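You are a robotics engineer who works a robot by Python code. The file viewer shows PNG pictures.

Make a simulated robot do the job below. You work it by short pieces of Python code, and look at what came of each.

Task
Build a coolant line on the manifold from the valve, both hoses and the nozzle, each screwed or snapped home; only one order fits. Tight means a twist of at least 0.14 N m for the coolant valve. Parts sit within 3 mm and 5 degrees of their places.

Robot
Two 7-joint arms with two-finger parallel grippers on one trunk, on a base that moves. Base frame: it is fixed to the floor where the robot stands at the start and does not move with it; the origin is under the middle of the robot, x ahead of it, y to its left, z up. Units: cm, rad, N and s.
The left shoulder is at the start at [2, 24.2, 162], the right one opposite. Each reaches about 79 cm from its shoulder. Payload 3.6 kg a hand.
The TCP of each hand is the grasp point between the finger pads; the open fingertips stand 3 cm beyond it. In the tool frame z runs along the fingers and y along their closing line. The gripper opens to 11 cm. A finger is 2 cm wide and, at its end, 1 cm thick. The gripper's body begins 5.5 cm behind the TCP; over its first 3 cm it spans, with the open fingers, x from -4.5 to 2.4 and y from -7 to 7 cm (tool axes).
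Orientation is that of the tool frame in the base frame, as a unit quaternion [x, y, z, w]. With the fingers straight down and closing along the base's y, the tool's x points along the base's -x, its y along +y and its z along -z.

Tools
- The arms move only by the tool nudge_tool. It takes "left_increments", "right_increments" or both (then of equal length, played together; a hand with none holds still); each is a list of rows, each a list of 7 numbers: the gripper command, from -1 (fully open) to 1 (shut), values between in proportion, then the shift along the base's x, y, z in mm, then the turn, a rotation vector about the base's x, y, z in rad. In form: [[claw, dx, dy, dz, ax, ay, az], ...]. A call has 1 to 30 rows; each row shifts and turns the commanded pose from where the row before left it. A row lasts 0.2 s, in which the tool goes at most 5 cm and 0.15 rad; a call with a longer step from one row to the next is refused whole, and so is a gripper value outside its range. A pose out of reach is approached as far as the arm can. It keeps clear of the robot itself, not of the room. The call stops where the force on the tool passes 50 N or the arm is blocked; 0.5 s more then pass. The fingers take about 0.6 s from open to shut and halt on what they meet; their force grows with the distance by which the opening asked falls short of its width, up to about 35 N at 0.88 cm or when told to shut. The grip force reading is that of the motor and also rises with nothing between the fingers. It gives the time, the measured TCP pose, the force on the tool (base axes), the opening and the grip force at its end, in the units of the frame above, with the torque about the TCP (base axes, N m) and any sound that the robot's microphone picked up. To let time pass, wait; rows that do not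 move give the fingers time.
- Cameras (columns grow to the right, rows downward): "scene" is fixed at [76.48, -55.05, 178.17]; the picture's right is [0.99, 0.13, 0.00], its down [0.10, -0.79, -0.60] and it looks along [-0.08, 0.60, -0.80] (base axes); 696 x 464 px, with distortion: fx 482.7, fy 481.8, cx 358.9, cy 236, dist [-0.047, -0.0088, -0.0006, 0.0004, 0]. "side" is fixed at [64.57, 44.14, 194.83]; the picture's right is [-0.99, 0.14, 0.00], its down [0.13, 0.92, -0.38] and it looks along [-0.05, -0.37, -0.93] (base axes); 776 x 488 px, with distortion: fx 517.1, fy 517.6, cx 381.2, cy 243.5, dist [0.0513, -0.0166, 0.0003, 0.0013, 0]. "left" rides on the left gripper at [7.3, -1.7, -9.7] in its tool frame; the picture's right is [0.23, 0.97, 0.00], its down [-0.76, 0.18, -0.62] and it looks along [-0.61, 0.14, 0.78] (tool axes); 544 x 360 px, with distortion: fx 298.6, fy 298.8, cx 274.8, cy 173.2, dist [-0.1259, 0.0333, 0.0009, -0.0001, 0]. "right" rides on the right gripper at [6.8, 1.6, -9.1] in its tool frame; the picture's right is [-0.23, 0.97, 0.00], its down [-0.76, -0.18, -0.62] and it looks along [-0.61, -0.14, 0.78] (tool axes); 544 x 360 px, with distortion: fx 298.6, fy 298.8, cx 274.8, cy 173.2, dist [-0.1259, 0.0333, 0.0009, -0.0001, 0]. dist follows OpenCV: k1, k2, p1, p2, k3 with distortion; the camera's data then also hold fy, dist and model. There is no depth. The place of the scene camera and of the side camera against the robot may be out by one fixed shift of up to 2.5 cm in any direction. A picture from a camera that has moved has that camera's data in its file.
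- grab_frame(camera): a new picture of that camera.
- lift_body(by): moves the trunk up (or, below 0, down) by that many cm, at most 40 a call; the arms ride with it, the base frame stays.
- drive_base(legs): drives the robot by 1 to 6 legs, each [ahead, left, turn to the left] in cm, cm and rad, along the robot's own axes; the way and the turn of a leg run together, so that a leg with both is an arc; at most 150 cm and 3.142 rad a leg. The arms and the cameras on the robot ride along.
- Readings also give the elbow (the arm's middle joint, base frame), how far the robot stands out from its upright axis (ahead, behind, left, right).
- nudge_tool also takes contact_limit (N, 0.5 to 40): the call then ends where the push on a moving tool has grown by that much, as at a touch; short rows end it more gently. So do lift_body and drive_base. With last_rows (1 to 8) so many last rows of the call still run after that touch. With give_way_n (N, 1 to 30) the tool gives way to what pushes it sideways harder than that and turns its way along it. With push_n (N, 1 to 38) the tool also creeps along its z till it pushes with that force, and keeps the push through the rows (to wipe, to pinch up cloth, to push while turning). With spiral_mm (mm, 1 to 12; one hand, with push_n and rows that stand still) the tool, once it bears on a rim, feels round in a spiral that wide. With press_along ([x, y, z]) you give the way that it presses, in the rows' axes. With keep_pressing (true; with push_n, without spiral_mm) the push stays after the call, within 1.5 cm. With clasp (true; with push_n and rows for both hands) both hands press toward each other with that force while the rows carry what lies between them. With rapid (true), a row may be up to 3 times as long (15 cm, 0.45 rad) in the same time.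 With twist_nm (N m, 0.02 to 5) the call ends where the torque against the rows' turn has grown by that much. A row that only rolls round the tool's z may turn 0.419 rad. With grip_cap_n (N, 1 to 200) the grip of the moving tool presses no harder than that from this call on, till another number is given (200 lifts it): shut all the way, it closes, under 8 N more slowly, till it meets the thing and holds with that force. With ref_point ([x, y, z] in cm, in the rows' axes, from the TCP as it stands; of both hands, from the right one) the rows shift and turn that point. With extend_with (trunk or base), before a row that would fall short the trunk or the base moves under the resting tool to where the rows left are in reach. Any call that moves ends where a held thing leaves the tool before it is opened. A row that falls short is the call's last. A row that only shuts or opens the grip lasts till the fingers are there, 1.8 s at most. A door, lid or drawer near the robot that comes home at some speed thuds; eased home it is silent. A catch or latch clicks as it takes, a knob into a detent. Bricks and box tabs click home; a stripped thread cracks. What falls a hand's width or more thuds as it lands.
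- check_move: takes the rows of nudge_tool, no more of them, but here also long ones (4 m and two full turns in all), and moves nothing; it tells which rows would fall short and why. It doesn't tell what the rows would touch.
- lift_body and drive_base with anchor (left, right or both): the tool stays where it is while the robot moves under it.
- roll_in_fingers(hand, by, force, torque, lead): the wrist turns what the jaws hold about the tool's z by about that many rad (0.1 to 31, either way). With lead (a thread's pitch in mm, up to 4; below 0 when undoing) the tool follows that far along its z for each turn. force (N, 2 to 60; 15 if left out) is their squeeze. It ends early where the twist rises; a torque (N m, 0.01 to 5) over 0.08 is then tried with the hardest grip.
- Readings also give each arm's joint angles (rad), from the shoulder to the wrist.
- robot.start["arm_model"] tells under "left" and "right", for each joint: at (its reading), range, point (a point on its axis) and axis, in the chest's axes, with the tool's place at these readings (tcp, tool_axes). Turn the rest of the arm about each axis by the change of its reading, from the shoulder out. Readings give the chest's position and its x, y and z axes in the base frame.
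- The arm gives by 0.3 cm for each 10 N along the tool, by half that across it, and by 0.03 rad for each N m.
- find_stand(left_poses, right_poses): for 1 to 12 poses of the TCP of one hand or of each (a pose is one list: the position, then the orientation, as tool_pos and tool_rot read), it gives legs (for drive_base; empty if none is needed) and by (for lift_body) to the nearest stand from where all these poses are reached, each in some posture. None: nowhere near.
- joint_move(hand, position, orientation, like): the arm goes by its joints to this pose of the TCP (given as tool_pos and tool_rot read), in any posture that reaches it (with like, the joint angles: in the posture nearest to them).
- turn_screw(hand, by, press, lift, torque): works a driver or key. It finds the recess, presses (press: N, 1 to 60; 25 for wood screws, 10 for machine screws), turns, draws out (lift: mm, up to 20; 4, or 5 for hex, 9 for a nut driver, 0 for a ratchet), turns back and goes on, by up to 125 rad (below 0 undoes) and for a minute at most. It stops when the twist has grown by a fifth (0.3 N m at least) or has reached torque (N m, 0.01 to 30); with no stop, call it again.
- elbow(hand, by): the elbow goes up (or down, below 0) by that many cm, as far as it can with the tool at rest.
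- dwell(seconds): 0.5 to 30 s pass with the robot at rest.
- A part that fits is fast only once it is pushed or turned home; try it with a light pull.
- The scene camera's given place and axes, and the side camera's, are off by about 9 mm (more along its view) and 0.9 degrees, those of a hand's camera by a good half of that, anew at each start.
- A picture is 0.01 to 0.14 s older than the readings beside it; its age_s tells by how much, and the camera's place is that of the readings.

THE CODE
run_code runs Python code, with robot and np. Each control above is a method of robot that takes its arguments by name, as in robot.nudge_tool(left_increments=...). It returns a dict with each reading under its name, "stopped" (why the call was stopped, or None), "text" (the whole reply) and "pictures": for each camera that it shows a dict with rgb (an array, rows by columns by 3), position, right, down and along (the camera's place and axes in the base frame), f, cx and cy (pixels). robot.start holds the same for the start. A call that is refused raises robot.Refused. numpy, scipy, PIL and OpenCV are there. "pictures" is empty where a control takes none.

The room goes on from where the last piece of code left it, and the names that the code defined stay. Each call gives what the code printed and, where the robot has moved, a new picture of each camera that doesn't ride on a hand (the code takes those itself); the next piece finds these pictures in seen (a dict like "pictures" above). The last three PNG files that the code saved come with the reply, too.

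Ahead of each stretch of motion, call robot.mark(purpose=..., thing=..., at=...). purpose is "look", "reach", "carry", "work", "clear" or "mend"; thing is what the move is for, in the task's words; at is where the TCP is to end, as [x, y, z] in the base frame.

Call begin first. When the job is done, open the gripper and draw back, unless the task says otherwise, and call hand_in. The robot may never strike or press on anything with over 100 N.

Request:
begin()

```text
The code runs in /workdir/runs/start0.
time_s: 0.0
left_tool_pos: [44.8, 15.64, 121.93]
left_tool_rot: [0.0, 1.0, 0.0, -0.001]
left_wrist_force: [0.1, -0.5, -0.6]
left_wrist_torque: [-0.01, 0.05, -0.01]
left_width: 10.99
left_grip_force: 0.0
left_joint angles: [0.408, -0.106, -0.148, 1.471, 0.887, -2.423, 1.093]
left_elbow: [16.91, 20.4, 134.73]
right_tool_pos: [38.09, -15.47, 112.22]
right_tool_rot: [0.0, 1.0, 0.001, 0.0]
right_wrist_force: [0.1, -0.2, -0.7]
right_wrist_torque: [0.03, 0.0, 0.04]
right_width: 10.98
right_grip_force: 0.0
right_joint angles: [0.155, -0.086, -0.175, 1.484, 0.62, -2.026, 0.859]
right_elbow: [9.62, -21.0, 131.85]
trunk travel left (down, up): [-73.3, 3.0]
robot x, y, heading: [0.24, -0.13, 0.002]
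stands out: [50.6, 27.0, 30.1, 30.0]
chest position: [0.1, 0.03, 161.8]
chest axes: [[1.0, 0.0, -0.0005], [0.0, 1.0, 0.0], [0.0005, 0.0, 1.0]]
at 0 s; pictures: scene, side
```

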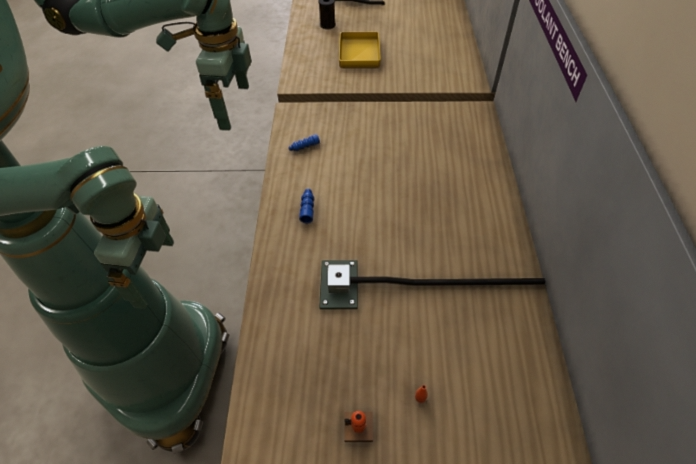

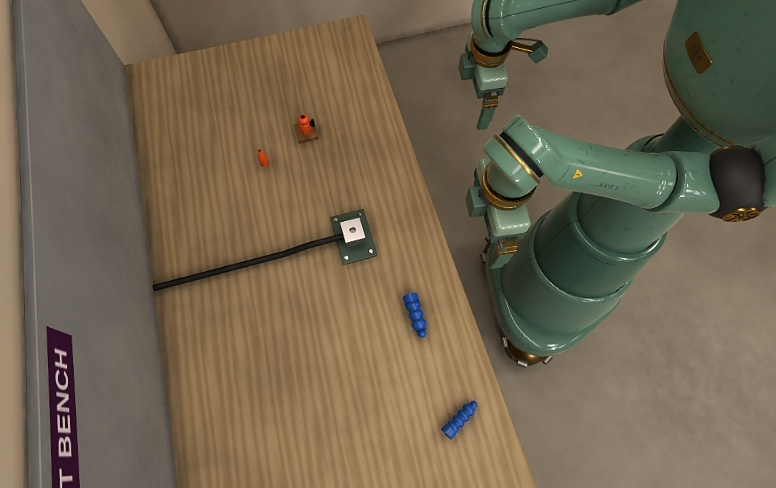

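```python
import cv2, json
from PIL import Image
print(robot.start.keys())
for k,v in robot.start.items():
    if k not in('pictures',): print(k, v)
P0=robot.start['pictures']
for k,v in P0.items(): print(k,{a:b for a,b in v.items() if a!='rgb'})
def crop(p,x0,y0,x1,y1,s=6):
    im=p['rgb'][y0:y1,x0:x1]
    return cv2.resize(im,None,fx=s,fy=s,interpolation=cv2.INTER_CUBIC)
def save(im,n): Image.fromarray(im).save(n)
save(crop(P0['scene'],270,120,450,460,4),'a.png')
save(crop(P0['side'],240,100,500,450,4),'b.png')
L=robot.grab_frame(camera='left');R=robot.grab_frame(camera='right')
print(L.keys())
save(np.vstack([L['pictures']['left']['rgb'],R['pictures']['right']['rgb']]),'c.png')
```

```text
dict_keys(['stopped', 'text', 'time_s', 'left_tool_pos', 'left_tool_rot', 'left_wrist_force', 'left_wrist_torque', 'left_width', 'left_grip_force', 'left_joint angles', 'left_elbow', 'right_tool_pos', 'right_tool_rot', 'right_wrist_force', 'right_wrist_torque', 'right_width', 'right_grip_force', 'right_joint angles', 'right_elbow', 'trunk travel left (down, up)', 'robot x, y, heading', 'stands out', 'chest position', 'chest axes', 'pictures', 'arm_model'])
stopped None
text time_s: 0.0
left_tool_pos: [44.8, 15.64, 121.93]
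left_tool_rot: [0.0, 1.0, 0.0, -0.001]
left_wrist_force: [0.1, -0.5, -0.6]
left_wrist_torque: [-0.01, 0.05, -0.01]
left_width: 10.99
left_grip_force: 0.0
left_joint angles: [0.408, -0.106, -0.148, 1.471, 0.887, -2.423, 1.093]
left_elbow: [16.91, 20.4, 134.73]
right_tool_pos: [38.09, -15.47, 112.22]
right_tool_rot: [0.0, 1.0, 0.001, 0.0]
right_wrist_force: [0.1, -0.2, -0.7]
right_wrist_torque: [0.03, 0.0, 0.04]
right_width: 10.98
right_grip_force: 0.0
right_joint angles: [0.155, -0.086, -0.175, 1.484, 0.62, -2.026, 0.859]
right_elbow: [9.62, -21.0, 131.85]
trunk travel left (down, up): [-73.3, 3.0]
robot x, y, heading: [0.24, -0.13, 0.002]
stands out: [50.6, 27.0, 30.1, 30.0]
chest position: [0.1, 0.03, 161.8]
chest axes: [[1.0, 0.0, -0.0005], [0.0, 1.0, 0.0], [0.0005, 0.0, 1.0]]
time_s 0.0
left_tool_pos [44.8, 15.64, 121.93]
left_tool_rot [0.0, 1.0, 0.0, -0.001]
left_wrist_force [0.1, -0.5, -0.6]
left_wrist_torque [-0.01, 0.05, -0.01]
left_width 10.99
left_grip_force 0.0
left_joint angles [0.408, -0.106, -0.148, 1.471, 0.887, -2.423, 1.093]
left_elbow [16.91, 20.4, 134.73]
right_tool_pos [38.09, -15.47, 112.22]
right_tool_rot [0.0, 1.0, 0.001, 0.0]
right_wrist_force [0.1, -0.2, -0.7]
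right_wrist_torque [0.03, 0.0, 0.04]
right_width 10.98
right_grip_force 0.0
right_joint angles [0.155, -0.086, -0.175, 1.484, 0.62, -2.026, 0.859]
right_elbow [9.62, -21.0, 131.85]
trunk travel left (down, up) [-73.3, 3.0]
robot x, y, heading [0.24, -0.13, 0.002]
stands out [50.6, 27.0, 30.1, 30.0]
chest position [0.1, 0.03, 161.8]
chest axes [[1.0, 0.0, -0.0005], [0.0, 1.0, 0.0], [0.0005, 0.0, 1.0]]
arm_model {'left': {'at': [0.40858, -0.10664, -0.14835, 1.47044, 0.88593, -2.42217, 1.09188], 'range': [[-1.15192, 2.96706], [-0.40143, 2.56563], [-2.56563, 2.56563], [0.03491, 2.51327], [-2.86234, 2.86234], [-2.86234, 2.86234], [-3.00197, 3.00197]], 'point': [[1.95, 17.37, 0.03], [1.95, 24.17, 0.03], [5.65, 23.17, -8.51], [16.91, 20.42, -27.25], [26.42, 18.71, -27.12], [44.76, 15.64, -20.97], [44.76, 15.64, -26.47]], 'axis': [[0.0, -1.0, 0.0], [0.9176, 0.0, 0.3975], [-0.3953, 0.1065, 0.9124], [-0.1774, -0.9834, 0.0379], [-0.9363, 0.1568, -0.3142], [-0.7688, -0.399, 0.4998], [-0.0004, 0.0, 1.0]], 'slides': [False, False, False, False, False, False, False], 'tcp': [44.77, 15.64, -39.97], 'tool_axes': [[-1.0, 0.0002, -0.0004], [0.0002, 1.0, 0.0], [0.0004, 0.0, -1.0]]}, 'right': {'at': [0.15533, -0.08622, -0.17523, 1.48283, 0.61907, -2.0265, 0.85835], 'range': [[-1.15192, 2.96706], [-0.40143, 2.56563], [-2.56563, 2.56563], [0.03491, 2.51327], [-2.86234, 2.86234], [-2.86234, 2.86234], [-3.00197, 3.00197]], 'point': [[1.95, -17.37, 0.03], [1.95, -24.17, 0.03], [3.39, -23.37, -9.19], [9.59, -20.98, -30.19], [18.83, -19.11, -32.36], [38.03, -15.57, -30.78], [38.03, -15.57, -36.28]], 'axis': [[0.0, -1.0, 0.0], [-0.9879, 0.0, -0.155], [0.1544, 0.0861, -0.9842], [0.1854, -0.981, -0.0567], [0.9803, 0.1807, 0.0803], [0.6555, -0.5661, -0.4999], [0.0005, 0.0, -1.0]], 'slides': [False, False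, False, False, False, False, False], 'tcp': [38.04, -15.57, -49.78], 'tool_axes': [[-1.0, 0.0, -0.0005], [0.0, 1.0, 0.0001], [0.0005, 0.0, -1.0]]}}
scene {'position': array([ 76.48, -55.05, 178.17]), 'right': array([0.9916, 0.1293, 0.    ]), 'down': array([ 0.1032, -0.7918, -0.602 ]), 'along': array([-0.0778,  0.597 , -0.7985]), 'f': 482.7, 'cx': 358.9, 'cy': 236.0, 'fy': 481.8, 'dist': array([-0.047 , -0.0088, -0.0006,  0.0004,  0.    ]), 'model': 'radial', 'age_s': 0.078}
right {'position': array([ 31.23, -13.9 , 121.22]), 'right': array([2.270e-01, 9.738e-01, 3.000e-04]), 'down': array([ 0.7619, -0.1778,  0.6227]), 'along': array([ 0.6065, -0.1412, -0.7824]), 'f': 298.6, 'cx': 274.8, 'cy': 173.2, 'fy': 298.8, 'dist': array([-1.259e-01,  3.330e-02,  9.000e-04, -1.000e-04,  0.000e+00]), 'model': 'radial', 'age_s': 0.095}
left {'position': array([ 37.55,  13.86, 131.7 ]), 'right': array([-2.265e-01,  9.740e-01,  5.000e-04]), 'down': array([0.7616, 0.1768, 0.6234]), 'along': array([ 0.6071,  0.1416, -0.7819]), 'f': 298.6, 'cx': 274.8, 'cy': 173.2, 'fy': 298.8, 'dist': array([-1.259e-01,  3.330e-02,  9.000e-04, -1.000e-04,  0.000e+00]), 'model': 'radial', 'age_s': 0.091}
side {'position': array([ 64.57,  44.14, 194.83]), 'right': array([-0.9895,  0.1443,  0.    ]), 'down': array([ 0.1337,  0.9167, -0.3767]), 'along': array([-0.0544, -0.3727, -0.9263]), 'f': 517.1, 'cx': 381.2, 'cy': 243.5, 'fy': 517.6, 'dist': array([ 0.0513, -0.0166,  0.0003,  0.0013,  0.    ]), 'model': 'radial', 'age_s': 0.086}
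dict_keys(['stopped', 'text', 'taken', 'pictures'])
at 0 s; pictures: a.png, b.png, c.png
```

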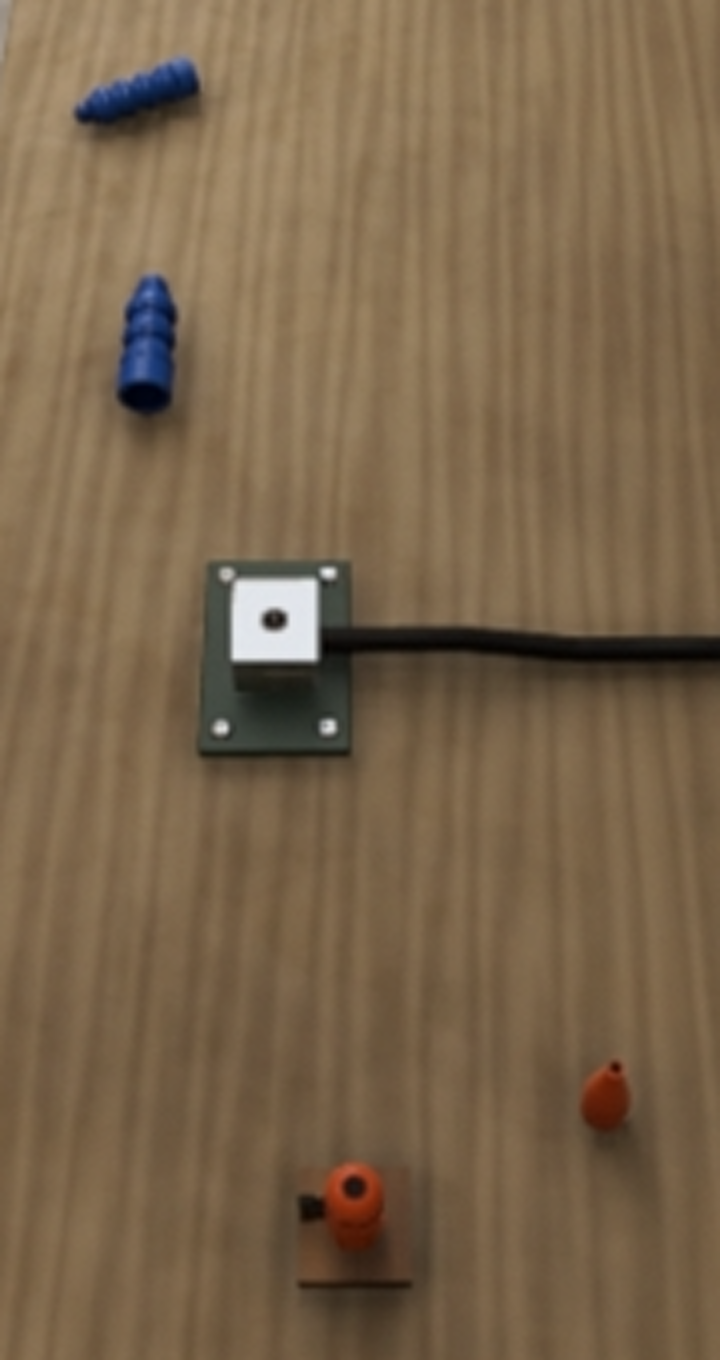

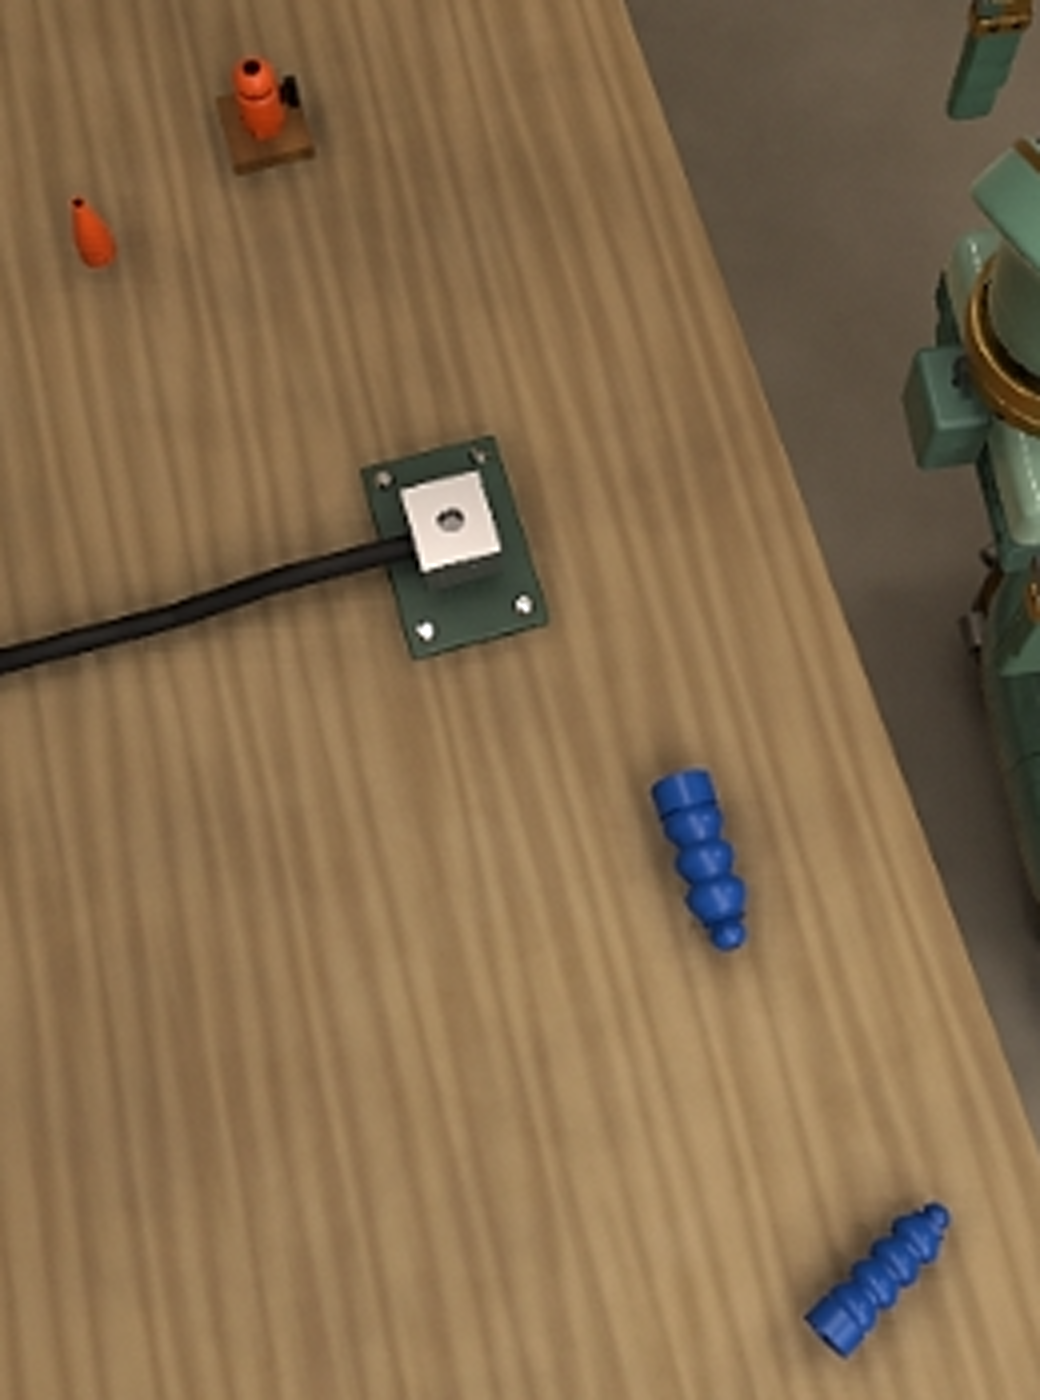

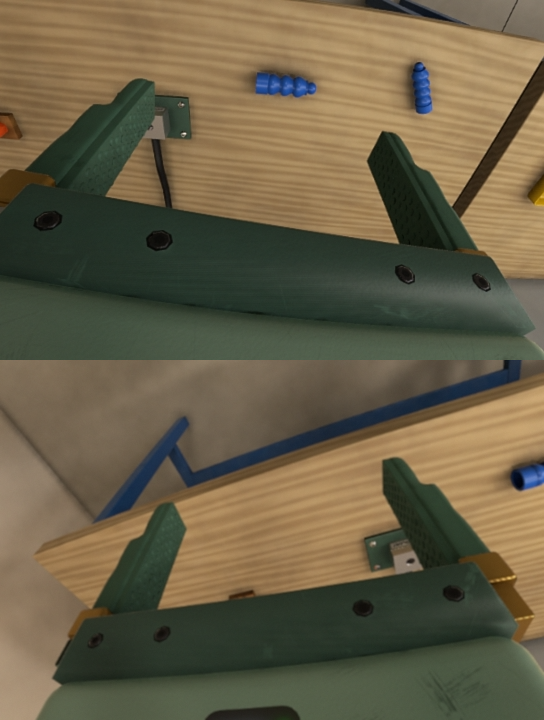

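```python
from scipy.spatial.transform import Rotation as Rot
from scipy.optimize import least_squares
np.set_printoptions(precision=3,suppress=True,linewidth=160)
def KK(p): return np.array([[p['f'],0,p['cx']],[0,p.get('fy',p['f']),p['cy']],[0,0,1.]])
def RR(p):
    M=np.array([p['right'],p['down'],p['along']],float)
    U,_,Vt=np.linalg.svd(M); return U@Vt
def ray(p,u,v):
    n=cv2.undistortPointsIter(np.array([[[u,v]]],float),KK(p),np.array(p['dist'],float),None,None,(3,50,1e-9))[0,0]
    d=RR(p).T@np.array([n[0],n[1],1.]); return np.array(p['position'],float),d/np.linalg.norm(d)
def proj(p,X):
    X=np.atleast_2d(np.array(X,float)); c=(X-np.array(p['position']))@RR(p).T
    return cv2.projectPoints(c,np.zeros(3),np.zeros(3),KK(p),np.array(p['dist'],float))[0][:,0,:]
def tri(obs):
    A=np.zeros((3,3));b=np.zeros(3)
    rs=[ray(*o) for o in obs]
    for o,d in rs:
        M=np.eye(3)-np.outer(d,d);A+=M;b+=M@o
    X=np.linalg.solve(A,b)
    return X,[round(float(np.linalg.norm(np.cross(X-o,d))),2) for o,d in rs]
def onz(p,u,v,z):
    o,d=ray(p,u,v); return o+d*(z-o[2])/d[2]
def zoom(p,cx,cy,h=25,s=12,grid=10,w=None):
    w=w or h
    x0,y0=int(cx-w),int(cy-h)
    M=np.array([[s,0,-(x0-0.5)*s-0.5],[0,s,-(y0-0.5)*s-0.5]],float)
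    im=cv2.warpAffine(p['rgb'],M,(2*w*s,2*h*s),flags=cv2.INTER_CUBIC)
    if grid:
        for x in range((x0//grid+1)*grid,x0+2*w,grid):
            X=int((x-x0+0.5)*s); cv2.line(im,(X,0),(X,8),(255,255,0),1); cv2.putText(im,str(x),(X-12,20),0,0.38,(255,255,0),1)
            for y in range((y0//grid+1)*grid,y0+2*h,grid):
                Y=int((y-y0+0.5)*s); cv2.circle(im,(X,Y),1,(255,255,0),-1)
        for y in range((y0//grid+1)*grid,y0+2*h,grid):
            Y=int((y-y0+0.5)*s); cv2.line(im,(0,Y),(8,Y),(255,255,0),1); cv2.putText(im,str(y),(10,Y+4),0,0.38,(255,255,0),1)
    return im
def avg(cam,n=8):
    ps=[robot.grab_frame(camera=cam)['pictures'][cam] for _ in range(n)]
    p=dict(ps[-1]); p['rgb']=np.mean([q['rgb'].astype(float) for q in ps],0).round().astype(np.uint8); return p
S0=avg('scene');D0=avg('side');L0=avg('left');R0=avg('right')
save(np.vstack([np.hstack([zoom(S0,339,283,28,9),zoom(S0,357,425,28,9),zoom(S0,421,395,28,9)]),np.hstack([zoom(D0,353,236,28,9),zoom(D0,306,128,28,9),zoom(D0,263,158,28,9)])]),'a.png')
save(np.vstack([np.hstack([zoom(S0,306,206,28,9),zoom(D0,415,315,28,9),zoom(L0,286,85,28,9,w=35)]),np.hstack([zoom(S0,304,143,28,9),zoom(D0,460,420,28,9),zoom(L0,421,87,28,9,w=35)])]),'b.png')
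```

```text
at 0 s; pictures: a.png, b.png
```

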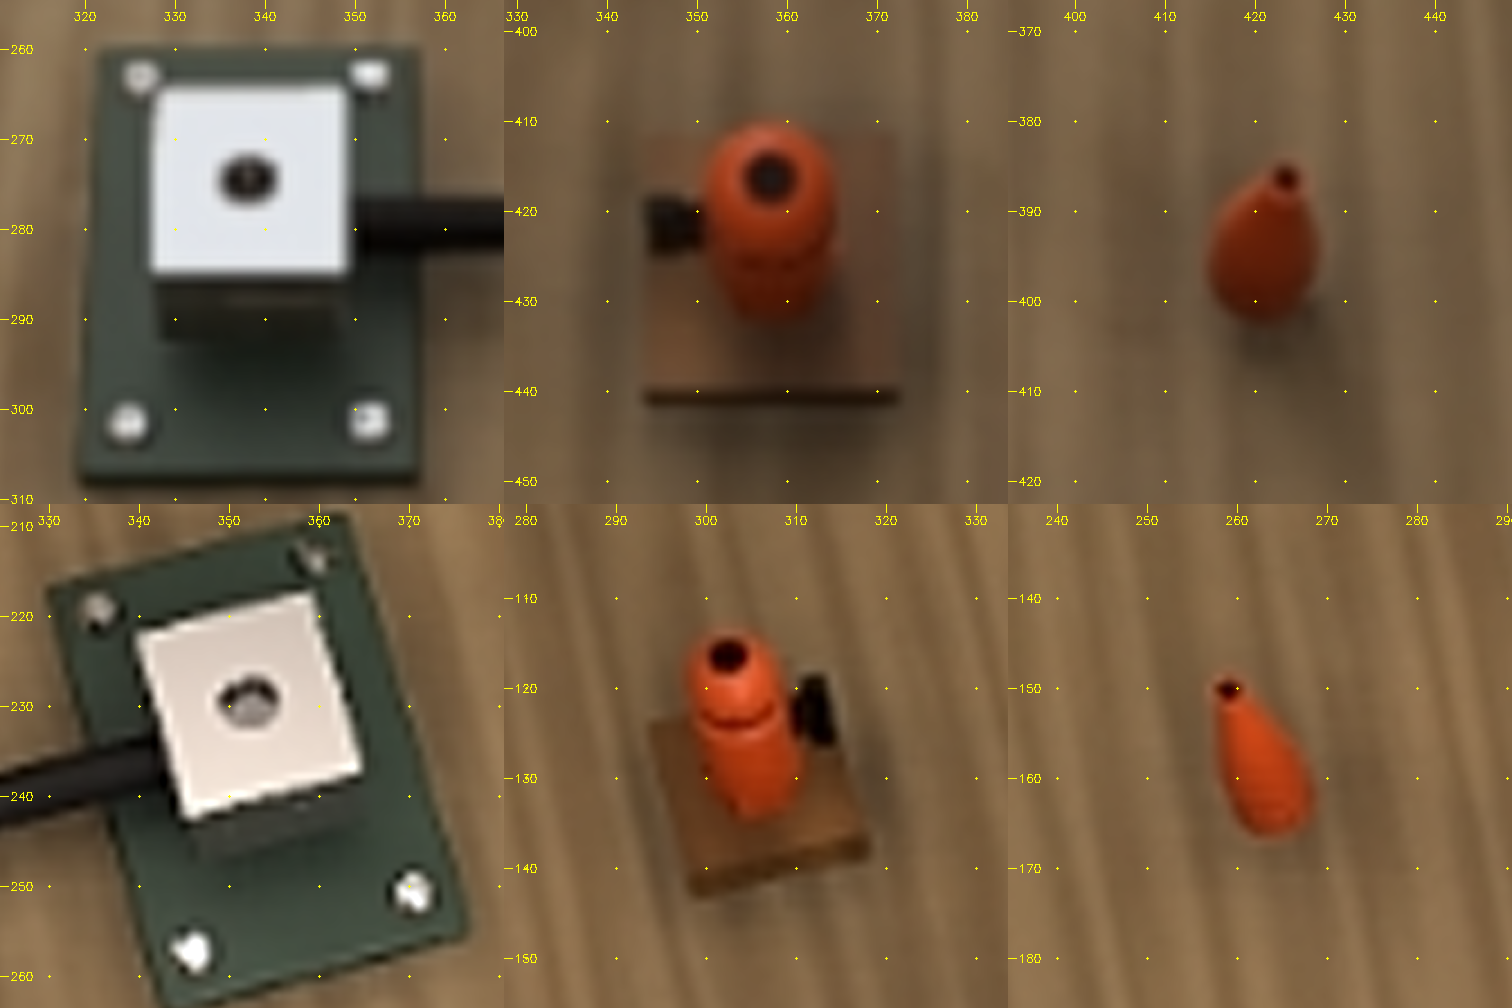

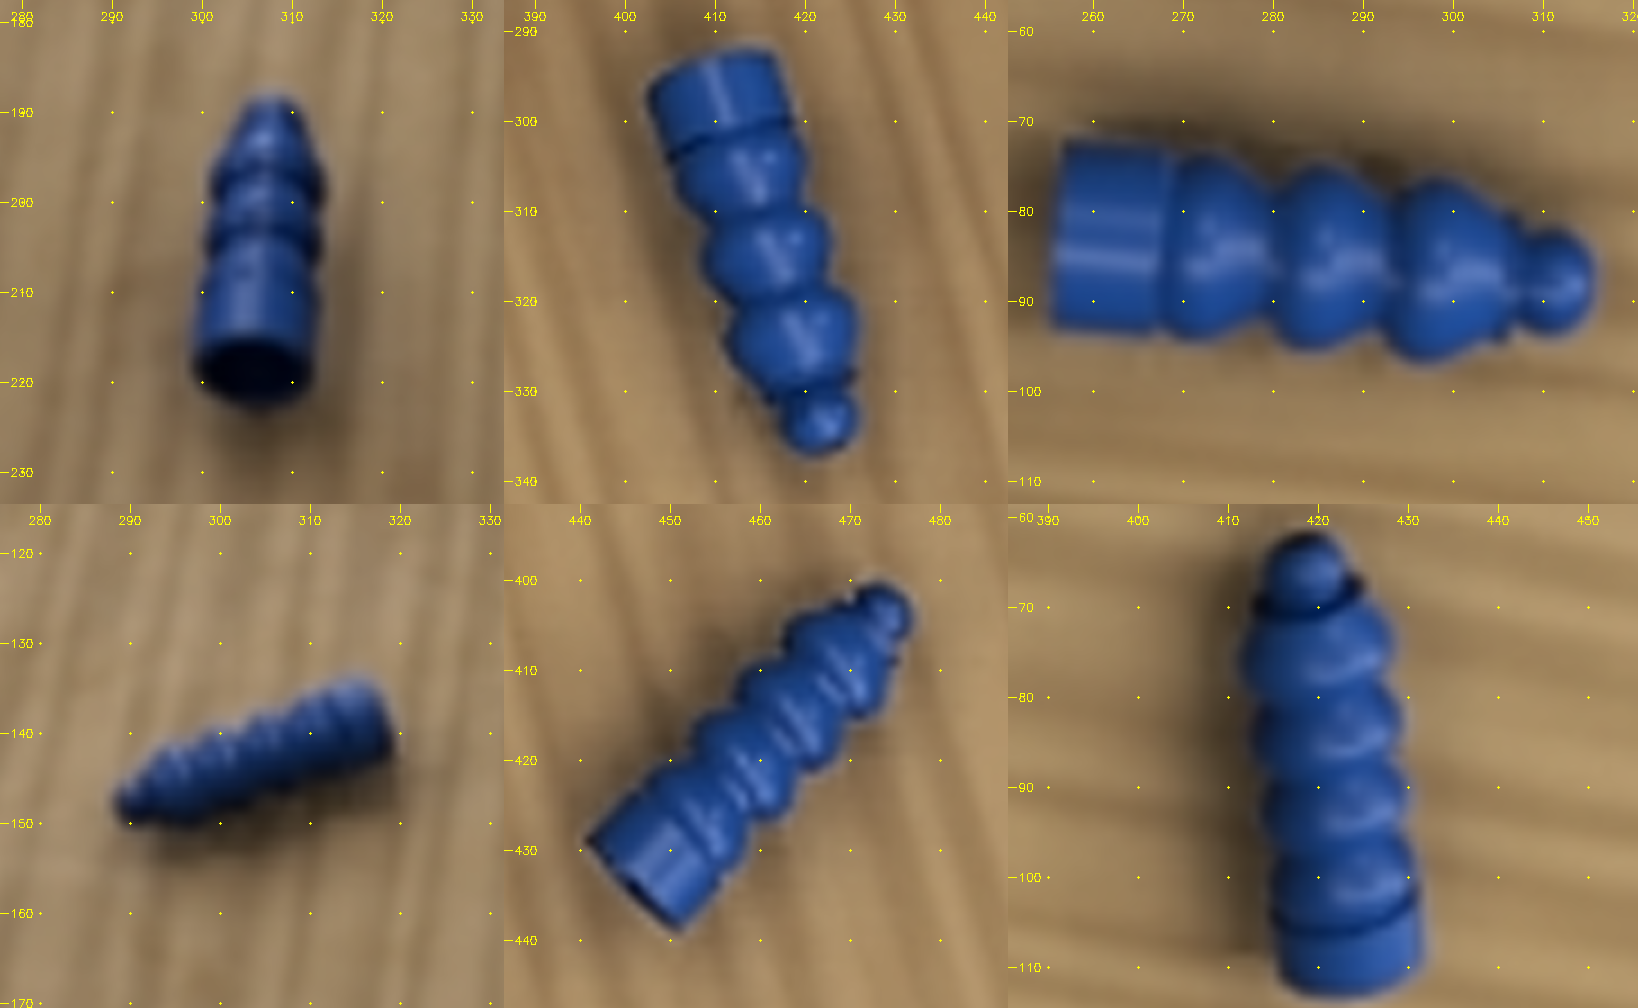

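```python
pts={
'hole':[(S0,338.1,274.5),(D0,352.3,229.5)],
'c1':[(S0,328.0,264.3),(D0,364.7,237.3)],
'c2':[(S0,349.0,264.1),(D0,345.3,242.5)],
'c3':[(S0,349.2,284.8),(D0,339.8,221.8)],
'c4':[(S0,327.3,284.8),(D0,359.0,217.2)],
's1':[(S0,326.2,263.1),(D0,370.4,250.6)],
's2':[(S0,351.6,262.7),(D0,345.8,257.2)],
's3':[(S0,351.6,301.2),(D0,335.4,219.2)],
's4':[(S0,324.8,301.4),(D0,359.3,213.5)],
'valve':[(S0,358.1,416.3),(D0,302.4,116.3)],
'noz':[(S0,423.4,386.3),(D0,259.0,150.2)],
'Aball':[(S0,307.3,191.5),(D0,421.6,333.0),(L0,310.5,87.8)],
'Asock':[(S0,305.7,218.9),(D0,409.5,294.0),(L0,256,82.5)],
'Bball':[(S0,291,147.6),(D0,473.3,403.8),(L0,418.5,66.2)],
'Bsock':[(S0,318,138.3),(D0,445.8,434),(L0,423.7,109)],
}
for k,o in pts.items(): print(k,*tri(o[:2]), *(tri(o) if len(o)>2 else ()))
save(np.hstack([zoom(L0,168,118,35,9),zoom(R0,395,193,35,9)]),'a.png')
save(np.hstack([zoom(L0,20,126,30,9),zoom(R0,522,117,30,9),zoom(R0,242,236,30,9)]),'b.png')
save(np.vstack([np.hstack([zoom(S0,220,100,45,7),zoom(S0,130,275,45,7)]),np.hstack([zoom(D0,490,100,45,7),zoom(D0,500,260,45,7)])]),'c.png')
```

```text
hole [64.656 -1.33  91.992] [0.39, 0.39]
c1 [62.18   0.906 92.068] [0.33, 0.33]
c2 [66.547  1.513 92.086] [0.42, 0.42]
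c3 [67.233 -3.542 91.979] [0.49, 0.49]
c4 [62.822 -4.073 91.906] [0.38, 0.38]
s1 [61.278  3.019 89.225] [0.32, 0.32]
s2 [66.824  3.795 89.297] [0.35, 0.35]
s3 [68.102 -5.697 89.048] [0.39, 0.39]
s4 [62.549 -6.388 88.906] [0.35, 0.35]
valve [ 72.68  -30.633  94.022] [0.47, 0.47]
noz [ 83.483 -23.587  93.041] [0.57, 0.57]
Aball [53.338 22.707 90.159] [0.22, 0.22] [53.249 22.8   90.009] [0.27, 0.21, 0.16]
Asock [54.506 14.219 90.032] [0.32, 0.32] [54.389 14.529 89.756] [0.37, 0.48, 0.44]
Bball [45.939 37.624 90.187] [0.26, 0.26] [45.977 37.45  90.074] [0.3, 0.34, 0.35]
Bsock [52.306 42.202 90.124] [0.34, 0.34] [52.247 42.062 89.743] [0.53, 0.33, 0.48]
at 0 s; pictures: a.png, b.png, c.png
```

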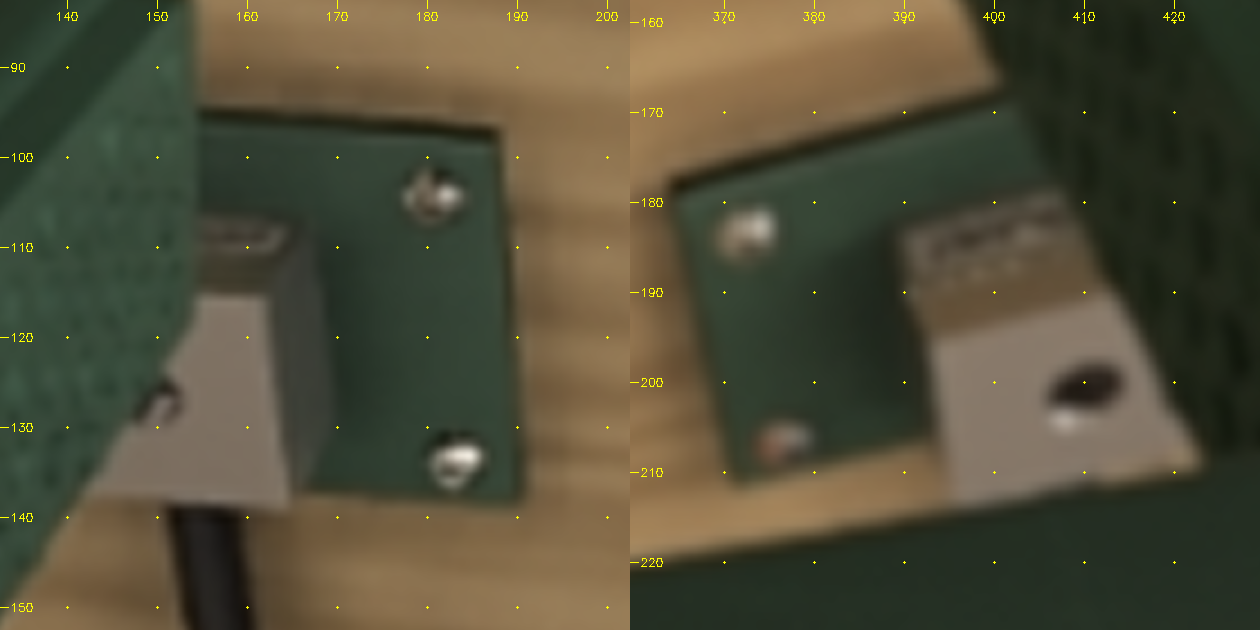

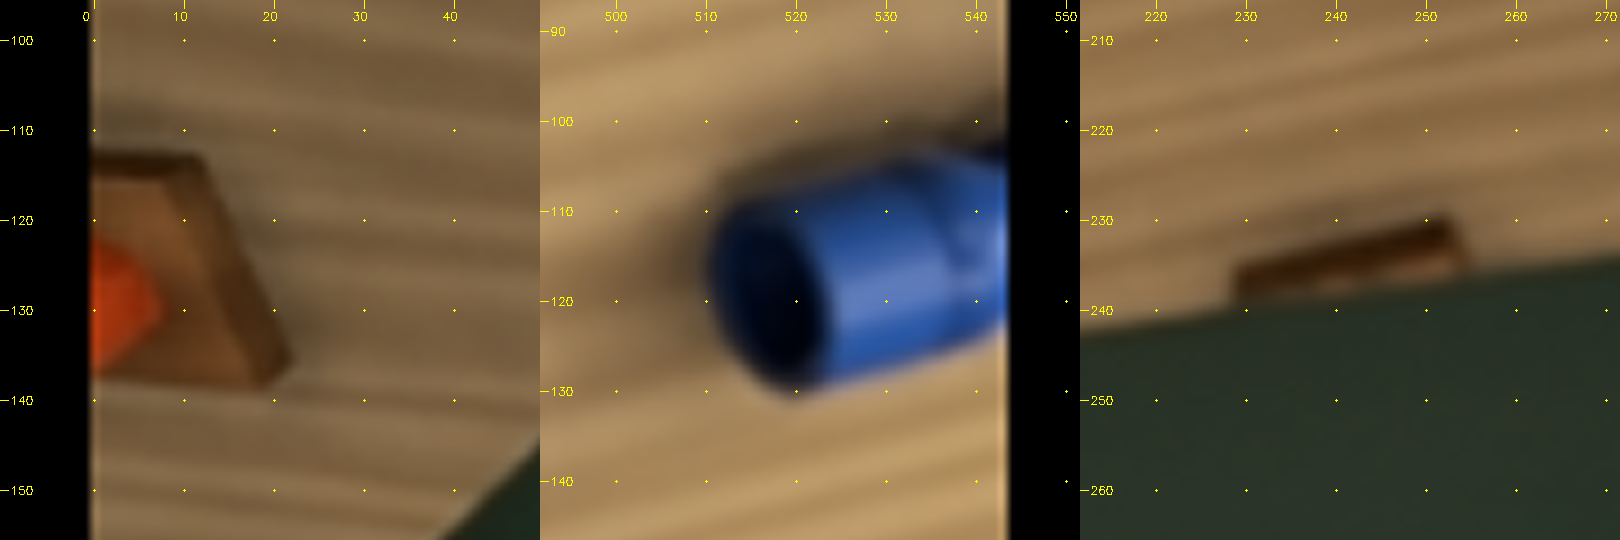

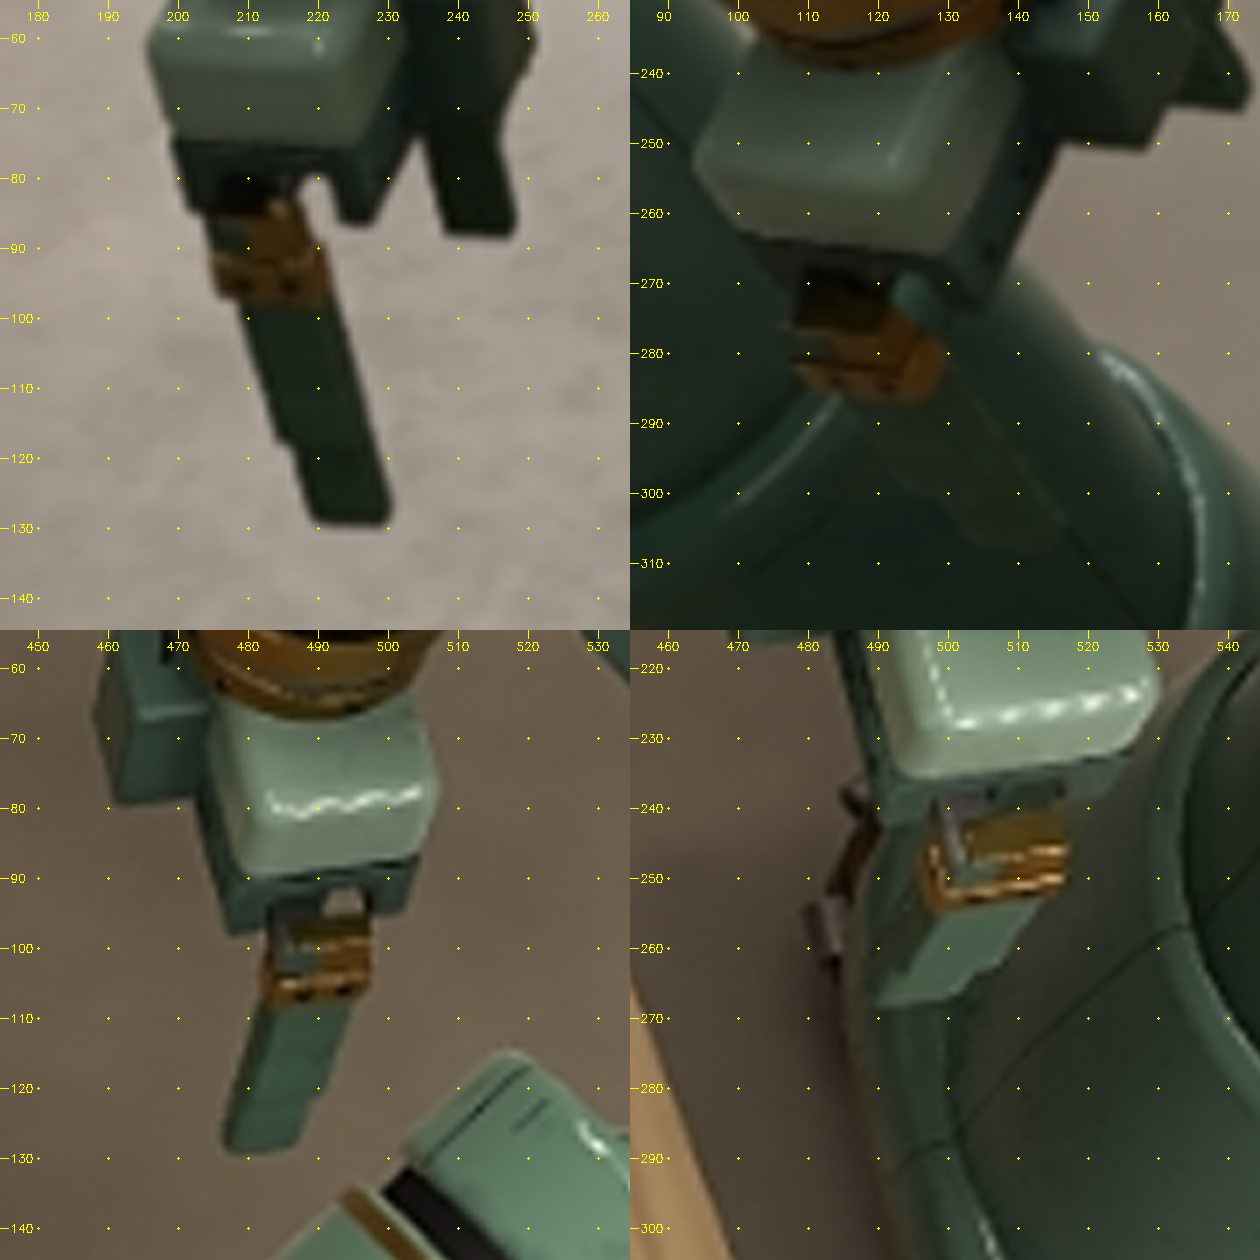

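```python
for uv in [(222,460),(250,280),(277,105)]: print('edge S',onz(S0,*uv,88.5))
for uv in [(365,16),(450,250),(535,485)]: print('edge D',onz(D0,*uv,88.5))
print('wall',onz(S0,545,282,89))
print('legs',onz(R0,185,62,0),onz(R0,515,5,0), 'base rim',onz(S0,225,330,8),onz(D0,500,340,8))
def Rt(z,x):
    z=np.array(z,float);z/=np.linalg.norm(z);x=np.array(x,float);x-=z*(x@z);x/=np.linalg.norm(x)
    return Rot.from_matrix(np.array([x,np.cross(z,x),z]).T)
def down(yaw): return Rt([0,0,-1],[-np.cos(yaw),-np.sin(yaw),0])
def pose(p,R): return [float(v) for v in list(p)+list(R.as_quat())]
def hose_grasp(ax,b):
    ax=np.array(ax,float);ax/=np.linalg.norm(ax)
    return Rt(-ax*np.sin(b)+np.array([0,0,-1])*np.cos(b),-ax)
def hose_place(yaw,b):
    h=np.array([np.cos(yaw),np.sin(yaw),0]); return Rt(h*np.cos(b)+np.array([0,0,-1])*np.sin(b),[0,0,-1])
b=np.radians(35)
axA=[-0.136,0.99,0];axB=[-0.81,-0.58,0]
Lp=[pose([54,19,91.7],hose_grasp(axA,b)),pose([48.5,39.5,91.7],hose_grasp(axB,b)),pose([63,-1,100],hose_place(-0.3,b)),pose([63,-1,108],hose_place(-0.3,b))]
Rp=[pose([72.7,-30.6,94],down(0.13)),pose([64.7,-1.3,97],down(0.13)),pose([83.5,-23.6,92],down(0)),pose([64.7,-1.3,118],down(0.3))]
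print(robot.find_stand(left_poses=Lp,right_poses=Rp)['text'])
print(robot.find_stand(left_poses=Lp)['text'])
print(robot.find_stand(right_poses=Rp)['text'])
```

```text
edge S [ 50.403 -39.698  88.5  ]
edge S [45.724 -3.039 88.5  ]
edge S [37.573 56.843 88.5  ]
edge D [ 53.179 -64.204  88.5  ]
edge D [43.537  5.076 88.5  ]
edge D [37.243 52.929 88.5  ]
wall [109.513   4.392  89.   ]
legs [ 60.177 -58.364   0.   ] [65.35  73.411  0.   ] base rim [14.415 20.207  8.   ] [16.621 12.308  8.   ]
legs: [[15.0, -7.5, 0.0], [0.0, 0.0, 0.524]]
by: -50.0
legs: [[7.5, 0.0, 0.0]]
by: -30.0
legs: [[30.0, 0.0, 0.0]]
by: -40.0
at 0 s; pictures: scene, side
```

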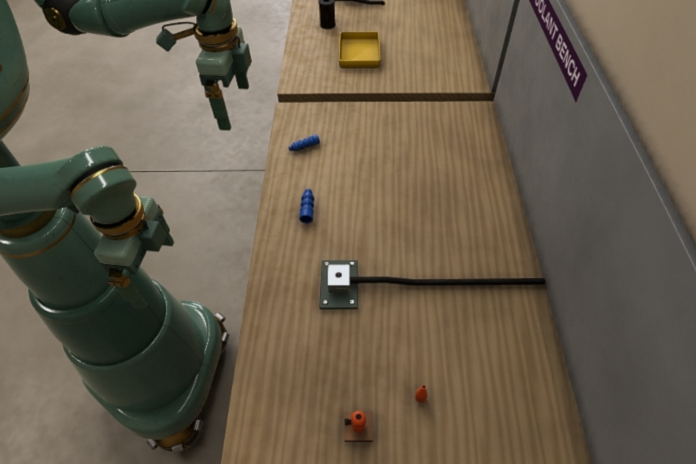

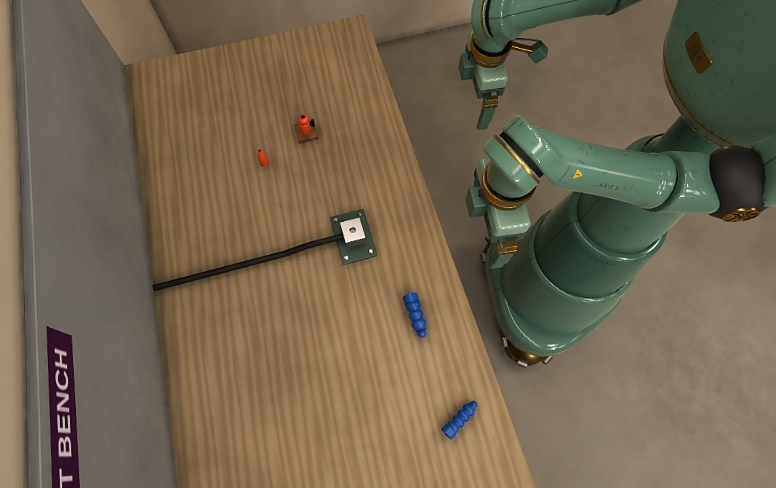

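```python
AM=robot.start['arm_model']
def fk(h,q,pts=False):
    m=AM[h];R=np.eye(3);t=np.zeros(3);P=[]
    for i in range(7):
        a=np.array(m['axis'][i]);a=a/np.linalg.norm(a);p=np.array(m['point'][i])
        P.append(R@p+t)
        Ri=cv2.Rodrigues(a*(q[i]-m['at'][i]))[0]
        t=R@(p-Ri@p)+t;R=R@Ri
    T=R@np.array(m['tcp'])+t; A=R@np.array(m['tool_axes']).T
    return (T,A,P) if pts else (T,A)
def ik(h,p,R,chest,head=0,q0=None,w=0.02):
    Rc=Rot.from_rotvec([0,0,head]).as_matrix()
    pl=Rc.T@(np.array(p)-np.array(chest));Rl=Rc.T@R.as_matrix()
    rg=np.array(AM[h]['range']);q0=np.array(AM[h]['at'] if q0 is None else q0)
    q0=np.clip(q0,rg[:,0]+.021,rg[:,1]-.021)
    def f(q):
        T,A=fk(h,q); return np.r_[(T-pl),20*cv2.Rodrigues(A@Rl.T)[0].ravel(),w*(q-q0)]
    r=least_squares(f,q0,bounds=(rg[:,0]+.02,rg[:,1]-.02),max_nfev=60)
    return r.x,np.linalg.norm(r.fun[:6])
ims=[]
for p in (S0,D0):
    im=cv2.resize(p['rgb'],None,fx=2,fy=2)
    for z,r in [(88,15),(60,18),(20,27),(120,12)]:
        c=np.array([[r*np.cos(a),r*np.sin(a),z] for a in np.linspace(0,6.28,60)])
        cv2.polylines(im,[(proj(p,c)*2).astype(np.int32)],True,(255,255,0) if z==88 else (255,0,0),1)
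    ims.append(im)
save(ims[0],'a.png');save(ims[1],'b.png')
for h in('left','right'):
    best=max((np.linalg.norm(fk(h,[0,0,0,e,0,0,0],True)[2][5]-fk(h,[0,0,0,e,0,0,0],True)[2][1]),e) for e in np.linspace(0.03,1,20));print(h,best)
```

```text
left (np.float64(60.283347646171656), np.float64(0.1831578947368421))
right (np.float64(60.28900702595329), np.float64(0.1831578947368421))
at 0 s; pictures: a.png, b.png
```

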